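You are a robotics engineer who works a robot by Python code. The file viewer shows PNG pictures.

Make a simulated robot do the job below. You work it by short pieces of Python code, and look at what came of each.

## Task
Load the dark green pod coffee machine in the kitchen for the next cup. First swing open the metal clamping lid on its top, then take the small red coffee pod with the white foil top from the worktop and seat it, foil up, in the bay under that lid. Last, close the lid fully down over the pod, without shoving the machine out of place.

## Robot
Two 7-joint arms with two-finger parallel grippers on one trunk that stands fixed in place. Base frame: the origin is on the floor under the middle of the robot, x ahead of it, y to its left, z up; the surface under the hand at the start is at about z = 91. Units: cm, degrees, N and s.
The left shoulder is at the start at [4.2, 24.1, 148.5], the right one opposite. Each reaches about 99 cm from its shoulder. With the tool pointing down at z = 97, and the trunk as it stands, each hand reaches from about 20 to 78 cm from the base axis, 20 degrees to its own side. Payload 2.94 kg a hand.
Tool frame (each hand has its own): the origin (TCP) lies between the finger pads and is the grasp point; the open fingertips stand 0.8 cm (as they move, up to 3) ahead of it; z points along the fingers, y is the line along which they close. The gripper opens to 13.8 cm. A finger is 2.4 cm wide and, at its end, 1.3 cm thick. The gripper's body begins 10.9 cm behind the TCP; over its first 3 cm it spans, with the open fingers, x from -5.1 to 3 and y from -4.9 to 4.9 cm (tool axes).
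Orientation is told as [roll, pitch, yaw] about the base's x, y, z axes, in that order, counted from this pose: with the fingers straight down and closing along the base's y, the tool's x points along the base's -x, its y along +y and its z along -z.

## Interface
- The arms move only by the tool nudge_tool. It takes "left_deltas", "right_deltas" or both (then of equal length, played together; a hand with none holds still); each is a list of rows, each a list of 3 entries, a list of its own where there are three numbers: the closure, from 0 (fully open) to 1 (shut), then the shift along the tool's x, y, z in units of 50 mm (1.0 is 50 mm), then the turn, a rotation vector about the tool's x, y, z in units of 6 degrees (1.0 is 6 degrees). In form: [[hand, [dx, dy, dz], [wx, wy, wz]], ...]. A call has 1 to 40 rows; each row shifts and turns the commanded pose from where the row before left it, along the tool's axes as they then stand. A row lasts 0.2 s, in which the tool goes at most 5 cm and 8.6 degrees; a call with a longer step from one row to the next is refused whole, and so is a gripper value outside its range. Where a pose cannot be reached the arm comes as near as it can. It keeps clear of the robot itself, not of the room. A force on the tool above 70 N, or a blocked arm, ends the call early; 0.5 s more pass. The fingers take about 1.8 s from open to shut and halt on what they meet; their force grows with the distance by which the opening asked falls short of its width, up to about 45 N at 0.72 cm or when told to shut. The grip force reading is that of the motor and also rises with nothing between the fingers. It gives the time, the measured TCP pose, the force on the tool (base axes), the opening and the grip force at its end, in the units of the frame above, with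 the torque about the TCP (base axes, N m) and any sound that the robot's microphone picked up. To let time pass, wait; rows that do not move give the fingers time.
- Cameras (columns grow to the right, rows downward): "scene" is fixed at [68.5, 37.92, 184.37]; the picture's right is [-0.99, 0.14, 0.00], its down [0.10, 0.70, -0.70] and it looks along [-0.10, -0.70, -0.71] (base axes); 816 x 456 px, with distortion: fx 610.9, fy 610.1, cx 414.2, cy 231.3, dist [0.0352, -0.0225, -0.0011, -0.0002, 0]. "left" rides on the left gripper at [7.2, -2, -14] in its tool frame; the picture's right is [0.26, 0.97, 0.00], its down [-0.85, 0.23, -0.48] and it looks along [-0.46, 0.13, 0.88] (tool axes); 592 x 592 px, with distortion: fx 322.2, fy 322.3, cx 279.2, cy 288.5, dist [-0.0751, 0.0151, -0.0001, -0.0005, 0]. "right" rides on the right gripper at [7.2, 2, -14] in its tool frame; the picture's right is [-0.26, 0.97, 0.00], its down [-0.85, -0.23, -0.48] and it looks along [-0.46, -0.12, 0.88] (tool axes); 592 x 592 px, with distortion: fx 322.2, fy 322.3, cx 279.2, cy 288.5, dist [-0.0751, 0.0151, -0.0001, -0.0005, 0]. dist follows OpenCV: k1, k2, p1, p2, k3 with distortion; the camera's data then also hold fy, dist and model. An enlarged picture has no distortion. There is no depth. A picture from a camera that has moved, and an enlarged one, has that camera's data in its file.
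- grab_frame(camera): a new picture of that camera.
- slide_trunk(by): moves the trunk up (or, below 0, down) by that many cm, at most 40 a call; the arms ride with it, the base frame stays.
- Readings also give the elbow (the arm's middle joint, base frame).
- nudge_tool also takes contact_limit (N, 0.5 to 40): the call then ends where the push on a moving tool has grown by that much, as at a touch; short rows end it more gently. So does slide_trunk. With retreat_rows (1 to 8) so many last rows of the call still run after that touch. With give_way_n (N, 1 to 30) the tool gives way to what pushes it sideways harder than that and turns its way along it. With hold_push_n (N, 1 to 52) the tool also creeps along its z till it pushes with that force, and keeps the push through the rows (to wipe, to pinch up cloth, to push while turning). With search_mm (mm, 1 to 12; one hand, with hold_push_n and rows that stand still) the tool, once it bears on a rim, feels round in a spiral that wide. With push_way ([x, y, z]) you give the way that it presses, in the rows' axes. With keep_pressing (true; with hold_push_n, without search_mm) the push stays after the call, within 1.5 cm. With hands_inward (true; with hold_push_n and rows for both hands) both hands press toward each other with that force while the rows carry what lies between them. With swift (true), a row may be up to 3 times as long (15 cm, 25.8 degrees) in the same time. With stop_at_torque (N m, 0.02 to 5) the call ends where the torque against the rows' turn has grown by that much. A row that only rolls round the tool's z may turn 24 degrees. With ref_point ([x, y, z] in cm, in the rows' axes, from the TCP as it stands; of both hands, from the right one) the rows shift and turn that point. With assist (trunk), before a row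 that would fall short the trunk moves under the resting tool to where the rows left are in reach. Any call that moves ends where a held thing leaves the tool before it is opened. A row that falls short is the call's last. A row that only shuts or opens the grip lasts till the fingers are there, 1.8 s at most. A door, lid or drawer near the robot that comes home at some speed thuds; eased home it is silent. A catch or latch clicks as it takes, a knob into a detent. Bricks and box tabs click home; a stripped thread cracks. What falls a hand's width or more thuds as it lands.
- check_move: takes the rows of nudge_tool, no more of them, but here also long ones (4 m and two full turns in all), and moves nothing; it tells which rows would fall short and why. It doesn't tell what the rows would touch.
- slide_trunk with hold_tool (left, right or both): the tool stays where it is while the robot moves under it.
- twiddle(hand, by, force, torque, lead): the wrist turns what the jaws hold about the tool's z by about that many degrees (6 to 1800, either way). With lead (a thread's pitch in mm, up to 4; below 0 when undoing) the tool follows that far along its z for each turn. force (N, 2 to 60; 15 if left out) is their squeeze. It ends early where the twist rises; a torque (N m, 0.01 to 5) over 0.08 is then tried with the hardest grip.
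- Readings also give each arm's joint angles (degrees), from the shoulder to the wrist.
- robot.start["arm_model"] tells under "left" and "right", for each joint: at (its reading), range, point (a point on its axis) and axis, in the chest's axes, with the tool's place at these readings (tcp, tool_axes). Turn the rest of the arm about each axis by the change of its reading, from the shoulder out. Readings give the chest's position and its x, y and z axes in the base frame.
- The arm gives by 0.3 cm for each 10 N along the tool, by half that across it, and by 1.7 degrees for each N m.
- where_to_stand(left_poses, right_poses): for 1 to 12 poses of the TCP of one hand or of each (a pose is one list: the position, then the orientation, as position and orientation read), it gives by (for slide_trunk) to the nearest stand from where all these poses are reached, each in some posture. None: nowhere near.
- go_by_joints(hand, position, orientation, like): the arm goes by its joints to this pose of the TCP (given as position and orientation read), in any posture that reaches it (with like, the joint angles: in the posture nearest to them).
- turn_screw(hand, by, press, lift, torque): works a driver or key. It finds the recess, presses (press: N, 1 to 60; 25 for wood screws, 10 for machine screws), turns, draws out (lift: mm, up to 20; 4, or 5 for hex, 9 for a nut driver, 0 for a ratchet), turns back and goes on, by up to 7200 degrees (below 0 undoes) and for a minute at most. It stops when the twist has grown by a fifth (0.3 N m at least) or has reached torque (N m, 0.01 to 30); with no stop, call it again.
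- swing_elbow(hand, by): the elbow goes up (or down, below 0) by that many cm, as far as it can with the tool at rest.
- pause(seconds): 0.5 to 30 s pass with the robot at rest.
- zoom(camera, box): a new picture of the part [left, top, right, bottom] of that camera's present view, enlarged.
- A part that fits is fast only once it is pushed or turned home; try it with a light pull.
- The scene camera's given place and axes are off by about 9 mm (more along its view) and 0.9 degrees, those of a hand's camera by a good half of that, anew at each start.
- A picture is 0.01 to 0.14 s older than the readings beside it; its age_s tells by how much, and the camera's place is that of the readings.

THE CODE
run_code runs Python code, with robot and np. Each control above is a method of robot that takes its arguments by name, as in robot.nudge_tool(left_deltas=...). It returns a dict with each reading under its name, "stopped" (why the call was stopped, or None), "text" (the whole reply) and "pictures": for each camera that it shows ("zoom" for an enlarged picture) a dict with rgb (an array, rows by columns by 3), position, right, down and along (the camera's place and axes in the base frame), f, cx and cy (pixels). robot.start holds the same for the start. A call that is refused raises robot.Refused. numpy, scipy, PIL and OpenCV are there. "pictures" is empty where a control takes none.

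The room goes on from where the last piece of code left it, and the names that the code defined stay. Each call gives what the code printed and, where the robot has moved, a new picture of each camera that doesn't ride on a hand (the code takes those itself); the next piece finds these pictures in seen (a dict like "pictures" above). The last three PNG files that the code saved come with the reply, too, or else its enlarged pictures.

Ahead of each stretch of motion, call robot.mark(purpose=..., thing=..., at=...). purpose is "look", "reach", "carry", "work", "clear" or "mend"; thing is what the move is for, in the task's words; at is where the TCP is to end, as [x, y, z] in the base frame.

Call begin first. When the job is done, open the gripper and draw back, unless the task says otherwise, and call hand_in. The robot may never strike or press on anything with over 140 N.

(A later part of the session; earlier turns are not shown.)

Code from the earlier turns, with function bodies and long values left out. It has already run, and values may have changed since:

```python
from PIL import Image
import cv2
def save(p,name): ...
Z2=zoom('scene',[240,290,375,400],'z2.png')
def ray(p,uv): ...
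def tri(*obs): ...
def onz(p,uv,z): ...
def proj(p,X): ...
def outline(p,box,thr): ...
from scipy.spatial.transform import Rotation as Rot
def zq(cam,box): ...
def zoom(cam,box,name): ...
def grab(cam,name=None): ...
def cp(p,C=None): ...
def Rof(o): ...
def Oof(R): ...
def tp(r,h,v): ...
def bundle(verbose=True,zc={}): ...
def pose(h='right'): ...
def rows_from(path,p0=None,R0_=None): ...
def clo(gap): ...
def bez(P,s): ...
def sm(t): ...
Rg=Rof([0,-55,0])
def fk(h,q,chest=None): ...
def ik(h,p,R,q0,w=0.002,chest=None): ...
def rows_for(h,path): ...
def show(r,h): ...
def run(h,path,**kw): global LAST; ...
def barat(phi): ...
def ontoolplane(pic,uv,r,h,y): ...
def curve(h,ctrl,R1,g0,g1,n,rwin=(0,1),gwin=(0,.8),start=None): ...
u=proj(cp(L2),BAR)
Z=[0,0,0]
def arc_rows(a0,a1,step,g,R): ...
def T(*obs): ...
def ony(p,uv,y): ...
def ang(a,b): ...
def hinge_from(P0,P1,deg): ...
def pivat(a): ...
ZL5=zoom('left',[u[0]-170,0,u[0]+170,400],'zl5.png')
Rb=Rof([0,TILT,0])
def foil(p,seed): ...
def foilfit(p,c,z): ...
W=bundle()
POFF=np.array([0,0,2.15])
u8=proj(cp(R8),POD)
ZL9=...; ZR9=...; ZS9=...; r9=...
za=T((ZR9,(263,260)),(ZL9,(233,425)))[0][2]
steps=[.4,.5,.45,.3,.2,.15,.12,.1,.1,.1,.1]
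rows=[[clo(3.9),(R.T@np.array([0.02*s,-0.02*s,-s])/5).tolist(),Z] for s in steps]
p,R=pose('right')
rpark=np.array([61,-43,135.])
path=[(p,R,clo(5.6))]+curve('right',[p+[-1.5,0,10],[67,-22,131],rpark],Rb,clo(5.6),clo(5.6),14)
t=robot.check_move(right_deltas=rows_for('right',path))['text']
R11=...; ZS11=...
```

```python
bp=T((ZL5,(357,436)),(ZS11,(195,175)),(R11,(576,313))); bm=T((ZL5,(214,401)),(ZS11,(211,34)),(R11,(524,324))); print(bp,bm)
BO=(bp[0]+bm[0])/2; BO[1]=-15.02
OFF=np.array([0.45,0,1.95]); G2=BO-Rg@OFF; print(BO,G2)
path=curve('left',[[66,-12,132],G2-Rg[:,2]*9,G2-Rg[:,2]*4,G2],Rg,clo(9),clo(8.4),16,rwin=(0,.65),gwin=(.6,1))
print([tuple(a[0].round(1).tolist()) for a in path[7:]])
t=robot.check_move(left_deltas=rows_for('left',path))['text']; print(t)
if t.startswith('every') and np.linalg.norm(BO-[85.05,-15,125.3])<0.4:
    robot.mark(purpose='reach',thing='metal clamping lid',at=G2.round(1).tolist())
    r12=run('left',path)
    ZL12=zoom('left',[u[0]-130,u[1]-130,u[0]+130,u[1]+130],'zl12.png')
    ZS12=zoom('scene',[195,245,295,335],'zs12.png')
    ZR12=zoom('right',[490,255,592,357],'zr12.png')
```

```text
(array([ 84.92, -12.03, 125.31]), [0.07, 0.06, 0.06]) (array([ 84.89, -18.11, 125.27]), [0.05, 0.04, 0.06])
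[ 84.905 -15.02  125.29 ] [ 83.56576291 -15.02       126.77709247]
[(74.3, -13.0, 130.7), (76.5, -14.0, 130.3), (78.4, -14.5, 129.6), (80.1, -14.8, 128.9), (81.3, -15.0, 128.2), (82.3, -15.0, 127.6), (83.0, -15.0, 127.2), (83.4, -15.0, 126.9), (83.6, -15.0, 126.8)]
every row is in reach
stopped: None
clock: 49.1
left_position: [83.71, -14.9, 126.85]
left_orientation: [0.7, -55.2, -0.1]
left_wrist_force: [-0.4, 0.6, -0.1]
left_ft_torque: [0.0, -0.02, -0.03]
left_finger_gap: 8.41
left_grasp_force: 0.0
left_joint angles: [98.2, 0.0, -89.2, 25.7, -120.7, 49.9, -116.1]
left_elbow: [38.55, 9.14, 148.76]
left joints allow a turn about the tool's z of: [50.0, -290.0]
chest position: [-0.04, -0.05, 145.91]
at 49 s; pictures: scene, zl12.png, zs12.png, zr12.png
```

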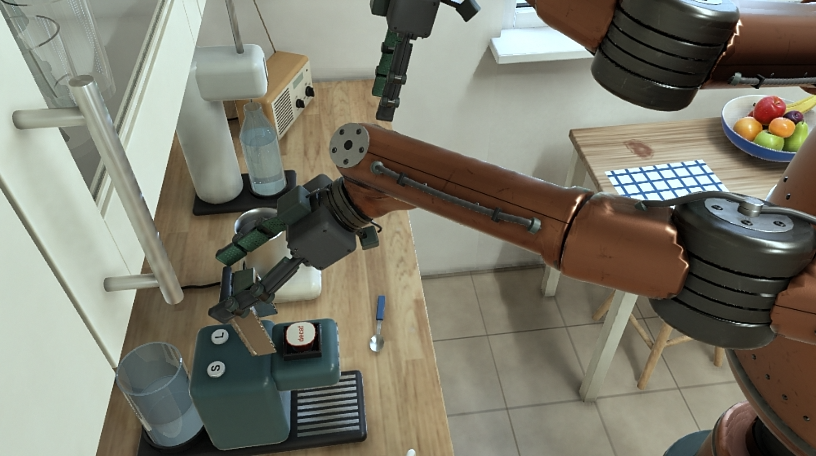

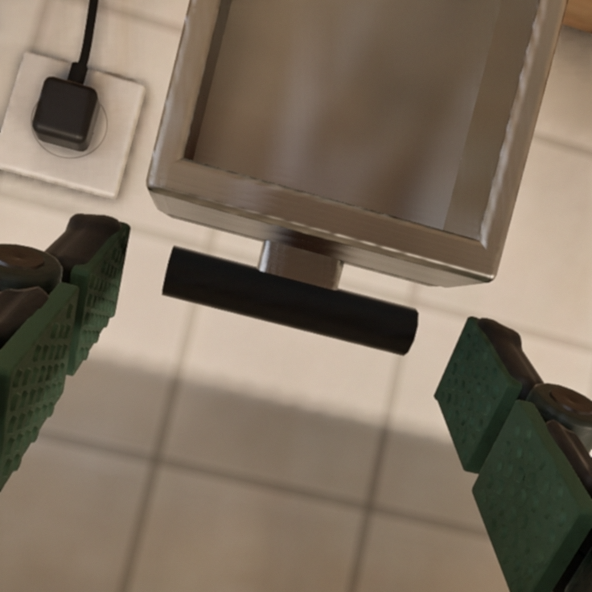

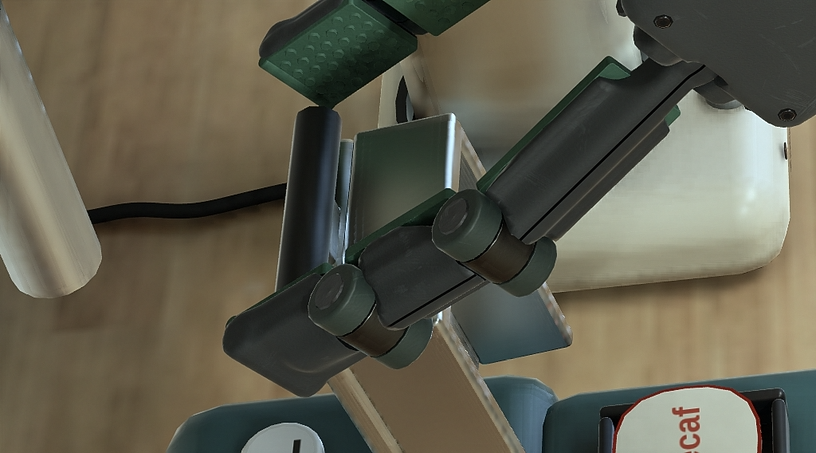

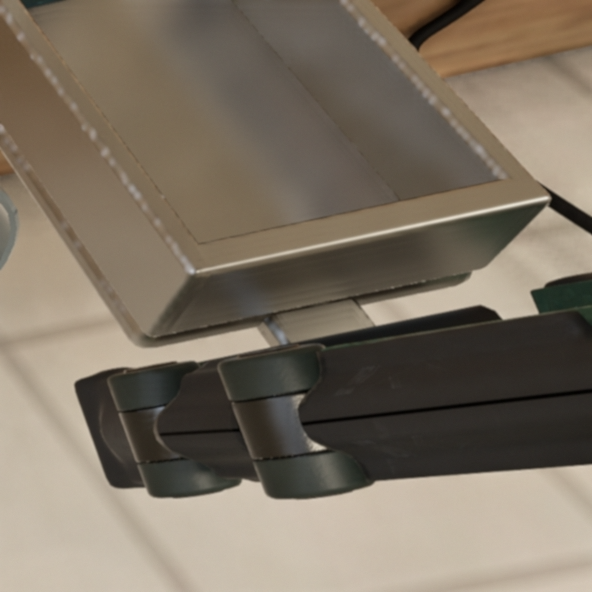

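```python
p,R=pose('left')
bp=T((ZL12,(412,333)),(ZS11,(195,175))); bm=T((ZL12,(168,270)),(ZS12,(318,120))); B=(bp[0]+bm[0])/2
c1=T((ZL12,(130,225)),(ZS12,(331,108)))
print(bp,bm,'bar in tool',R.T@(B-p),'corner in tool',R.T@(c1[0]-p),c1[1])
o=R.T@(B-p)
if 0<o[0]<0.7 and 1.7<o[2]<2.2 and abs(o[1])<0.3:
    r13=run('left',[[clo(7.9),[0,o[1]/5,0],Z],[clo(6.7),Z,Z]],contact_limit=10)
    ZL13=zoom('left',[u[0]-130,u[1]-130,u[0]+130,u[1]+130],'zl13.png')
    ZS13=zoom('scene',[195,245,295,335],'zs13.png')
```

```text
(array([ 84.91, -11.99, 125.39]), [0.03, 0.03]) (array([ 84.92, -18.05, 125.35]), [0.0, 0.0]) bar in tool [ 0.5274725  -0.14029768  1.83273411] corner in tool [ 1.22878862 -4.27492903  2.17493915] [0.02, 0.02]
stopped: None
clock: 50.7
left_position: [83.75, -15.04, 126.72]
left_orientation: [0.3, -54.9, -0.2]
left_wrist_force: [0.4, 0.3, -0.8]
left_ft_torque: [-0.02, 0.01, 0.19]
left_finger_gap: 7.17
left_grasp_force: 21.3
left_joint angles: [98.1, 0.2, -89.1, 25.9, -120.5, 49.7, -116.3]
left_elbow: [38.97, 9.55, 148.99]
left joints allow a turn about the tool's z of: [50.0, -290.0]
chest position: [-0.02, -0.05, 145.91]
at 51 s; pictures: scene, zl13.png, zs13.png
```

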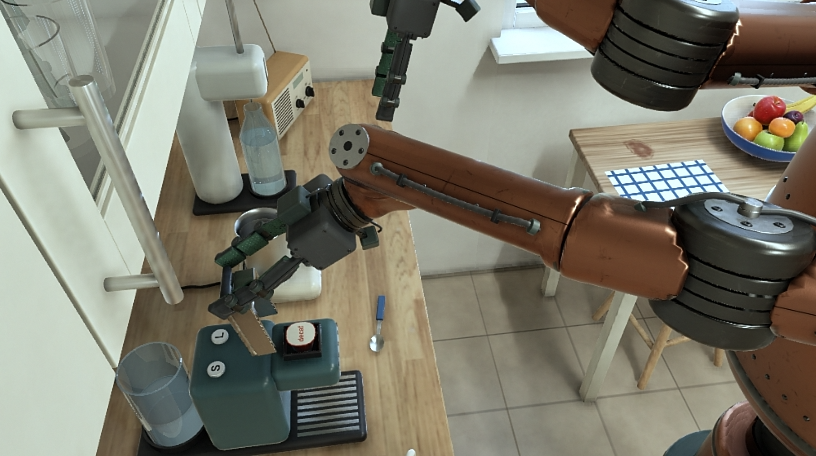

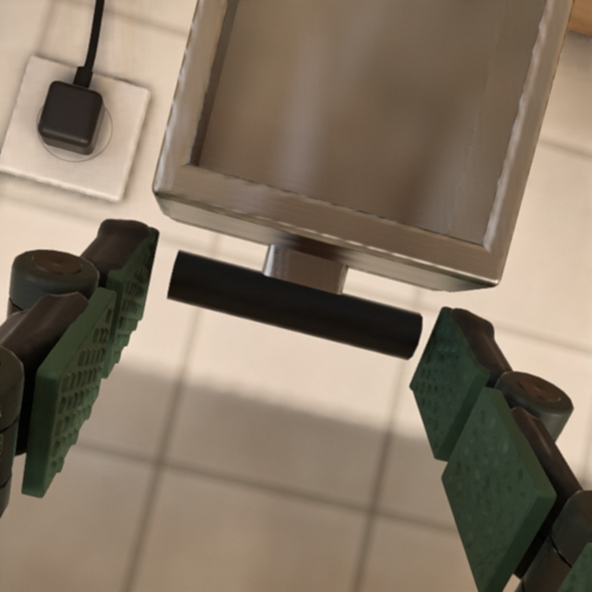

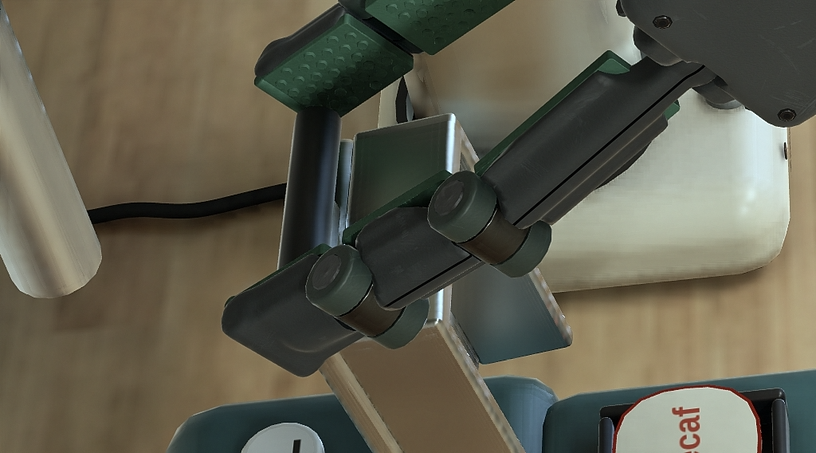

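```python
BO=np.array([84.92,-15.02,125.35]); HINGE=np.array([82.83,-15.02,114.465])
def b2(a): return HINGE+Rot.from_euler('y',a-100.5,degrees=True).apply(BO-HINGE)
A=np.r_[100.5,99,np.linspace(96.5,8,28),6,4.5,3,2,1,0,-0.7,-1.4]
print(b2(0))
rows=[[clo(6.7),(Rg.T@(b2(b)-b2(a))/5).tolist(),Z] for a,b in zip(A[:-1],A[1:])]+[[clo(6.7),Z,Z]]*2
t=robot.check_move(left_deltas=rows)['text']; print(len(rows),t)
p,R=pose('left'); PE=p+b2(0)-BO; print(PE)
if t.startswith('every'):
    robot.mark(purpose='work',thing='metal clamping lid',at=PE.round(1).tolist())
    r14=run('left',rows,contact_limit=12)
    ZL14=zoom('left',[u[0]-130,u[1]-130,u[0]+130,u[1]+130],'zl14.png')
    ZS14=zoom('scene',[240,290,375,400],'zs14.png')
    ZR14=zoom('right',[440,130,580,270],'zr14.png')
```

```text
[ 71.74639808 -15.02       114.53636906]
39 every row is in reach
[ 70.57639808 -15.04       115.90636906]
stopped: None
clock: 60.0
left_position: [70.36, -15.05, 115.97]
left_orientation: [0.3, -55.0, -0.1]
left_wrist_force: [-3.2, 2.6, 4.3]
left_mean force: [-3.64, 1.23, 3.27]
left_ft_torque: [-0.08, -0.01, -0.1]
left_finger_gap: 7.17
left_grasp_force: 20.8
left_joint angles: [97.6, 6.0, -100.8, 63.5, -134.2, 62.3, -79.1]
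left_elbow: [39.99, 12.65, 149.08]
left joints allow a turn about the tool's z of: [100.0, -270.0]
chest position: [0.09, -0.07, 145.87]
at 60 s; pictures: scene, zl14.png, zs14.png, zr14.png
```

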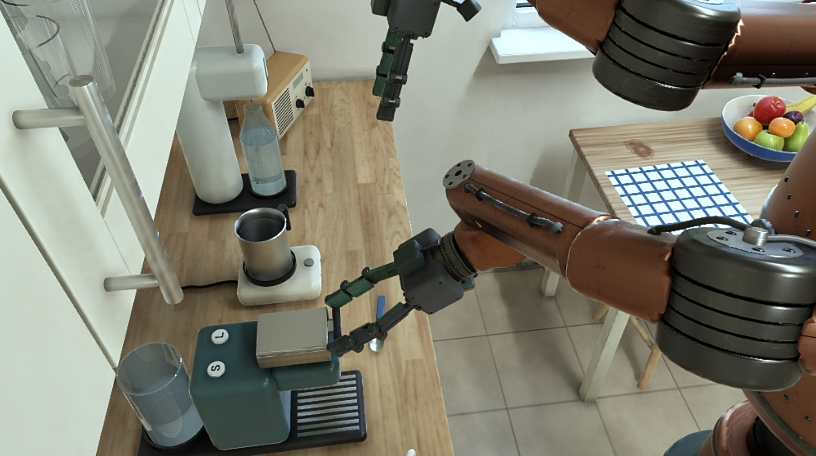

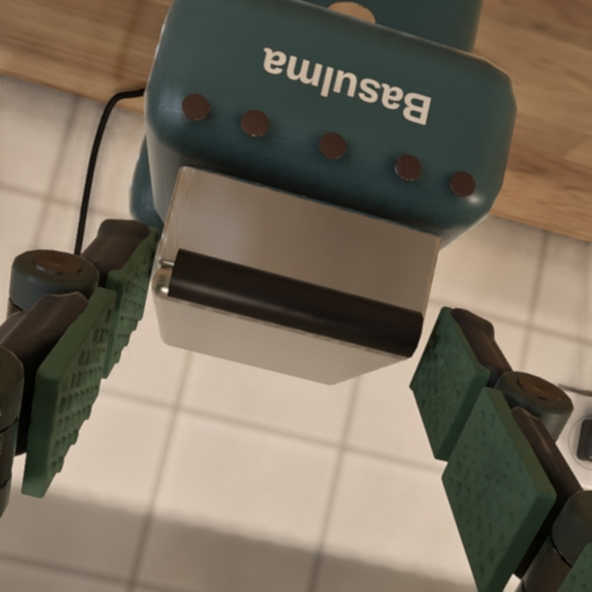

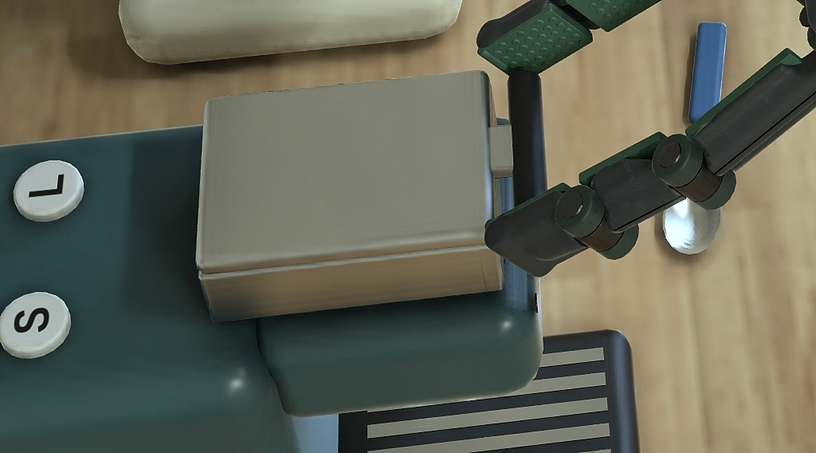

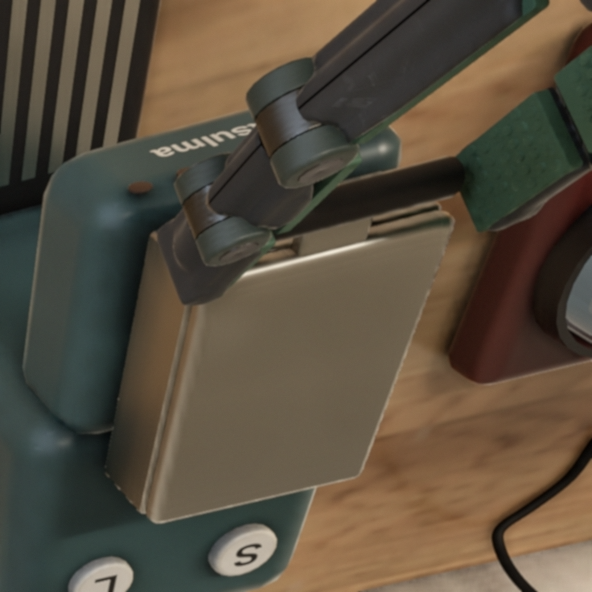

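```python
def edge(p,col,r0,r1):
    g=cv2.GaussianBlur(p['rgb'].astype(float),(5,5),0)[r0:r1,col-4:col+5].mean(1); d=np.abs(np.diff(g,axis=0)).sum(1); i=d.argmax(); lo=max(i-2,0); w=d[lo:i+3]
    return round(r0+(w*np.arange(lo,lo+len(w))).sum()/w.sum(),2)
for c,a,b in [(440,285,305),(440,240,260),(230,310,330),(48,150,170)]:
    print(c,edge(Z2,c,a,b),edge(ZS14,c,a,b))
im=np.hstack([Z2['rgb'][50:320,400:560],ZS14['rgb'][50:320,400:560]]).astype(np.uint8)
Image.fromarray(im).resize((960,810),Image.LANCZOS).save('cmp.png')
```

```text
440 296.11 295.99
440 249.01 248.9
230 319.64 319.71
48 159.85 159.84
at 60 s; pictures: cmp.png
```

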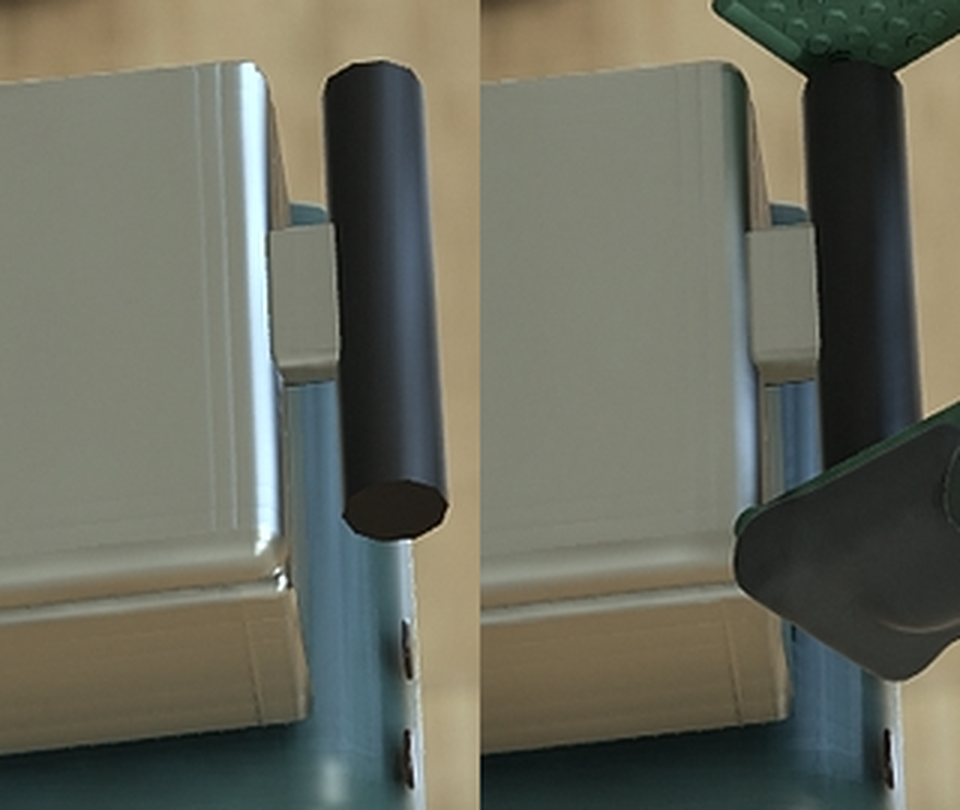

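```python
p,R=pose('left'); end=p+[-12,2,10]
path=[(p,R,clo(9))]+curve('left',[p-R[:,2]*7,end],R,clo(9),0,9,gwin=(0,1))
t=robot.check_move(left_deltas=rows_for('left',path))['text']; print(t)
if t.startswith('every'):
    robot.mark(purpose='clear',thing='metal clamping lid',at=end.round(1).tolist())
    r15=run('left',path)
    ZS15=zoom('scene',[240,290,375,400],'zs15.png')
    for c,a,b in [(440,285,305),(440,240,260),(230,310,330),(48,150,170)]:
        print(c,edge(Z2,c,a,b),edge(ZS15,c,a,b))
    L15=grab('left','l15.png')
```

```text
every row is in reach
stopped: None
clock: 64.3
left_position: [58.55, -12.94, 125.7]
left_orientation: [0.3, -55.2, -0.4]
left_wrist_force: [-0.4, -0.3, -0.5]
left_ft_torque: [-0.02, -0.01, 0.06]
left_finger_gap: 13.73
left_grasp_force: 0.1
left_joint angles: [106.8, 16.2, -93.3, 93.7, -130.8, 80.9, -70.1]
left_elbow: [40.01, 17.12, 157.58]
left joints allow a turn about the tool's z of: [0.0, -270.0]
chest position: [0.07, 0.02, 146.04]
440 296.11 296.04
440 249.01 248.86
230 319.64 319.58
48 159.85 159.83
at 64 s; pictures: scene, zs15.png, l15.png
```

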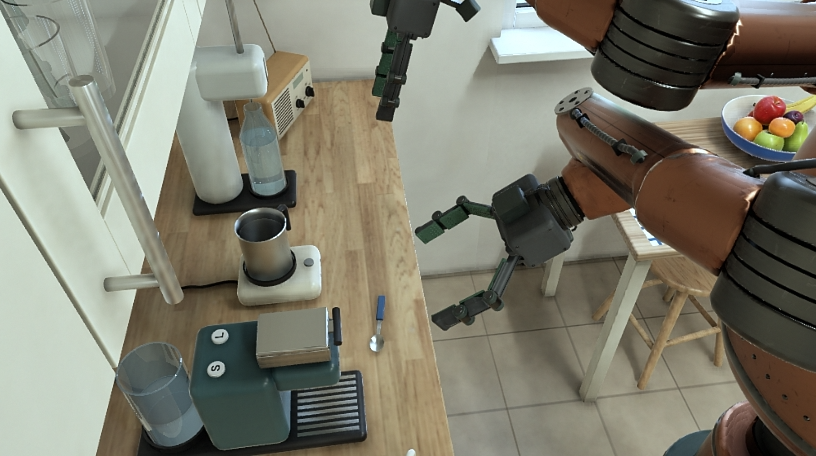

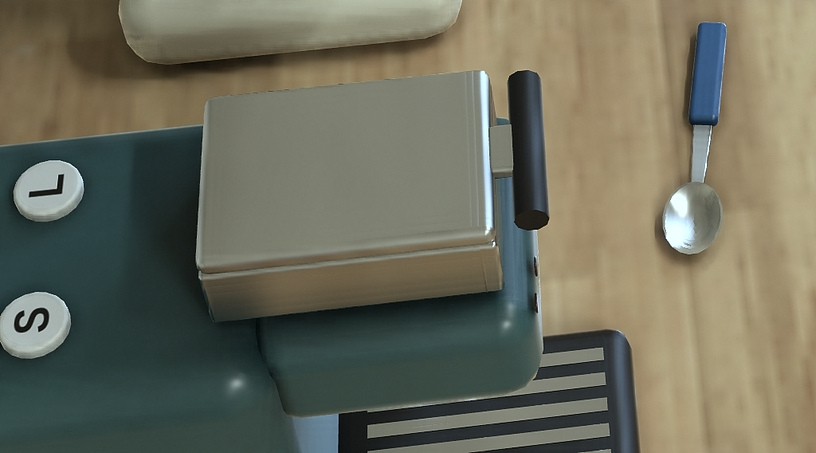

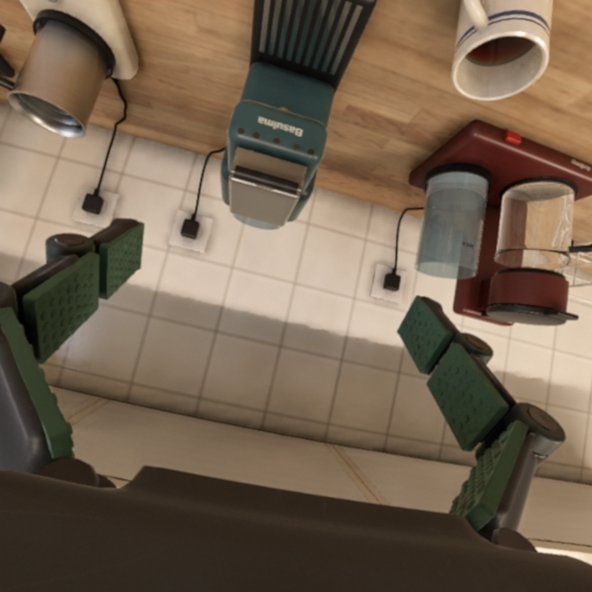

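Request:
hand_in()

```text
Handed in.
```

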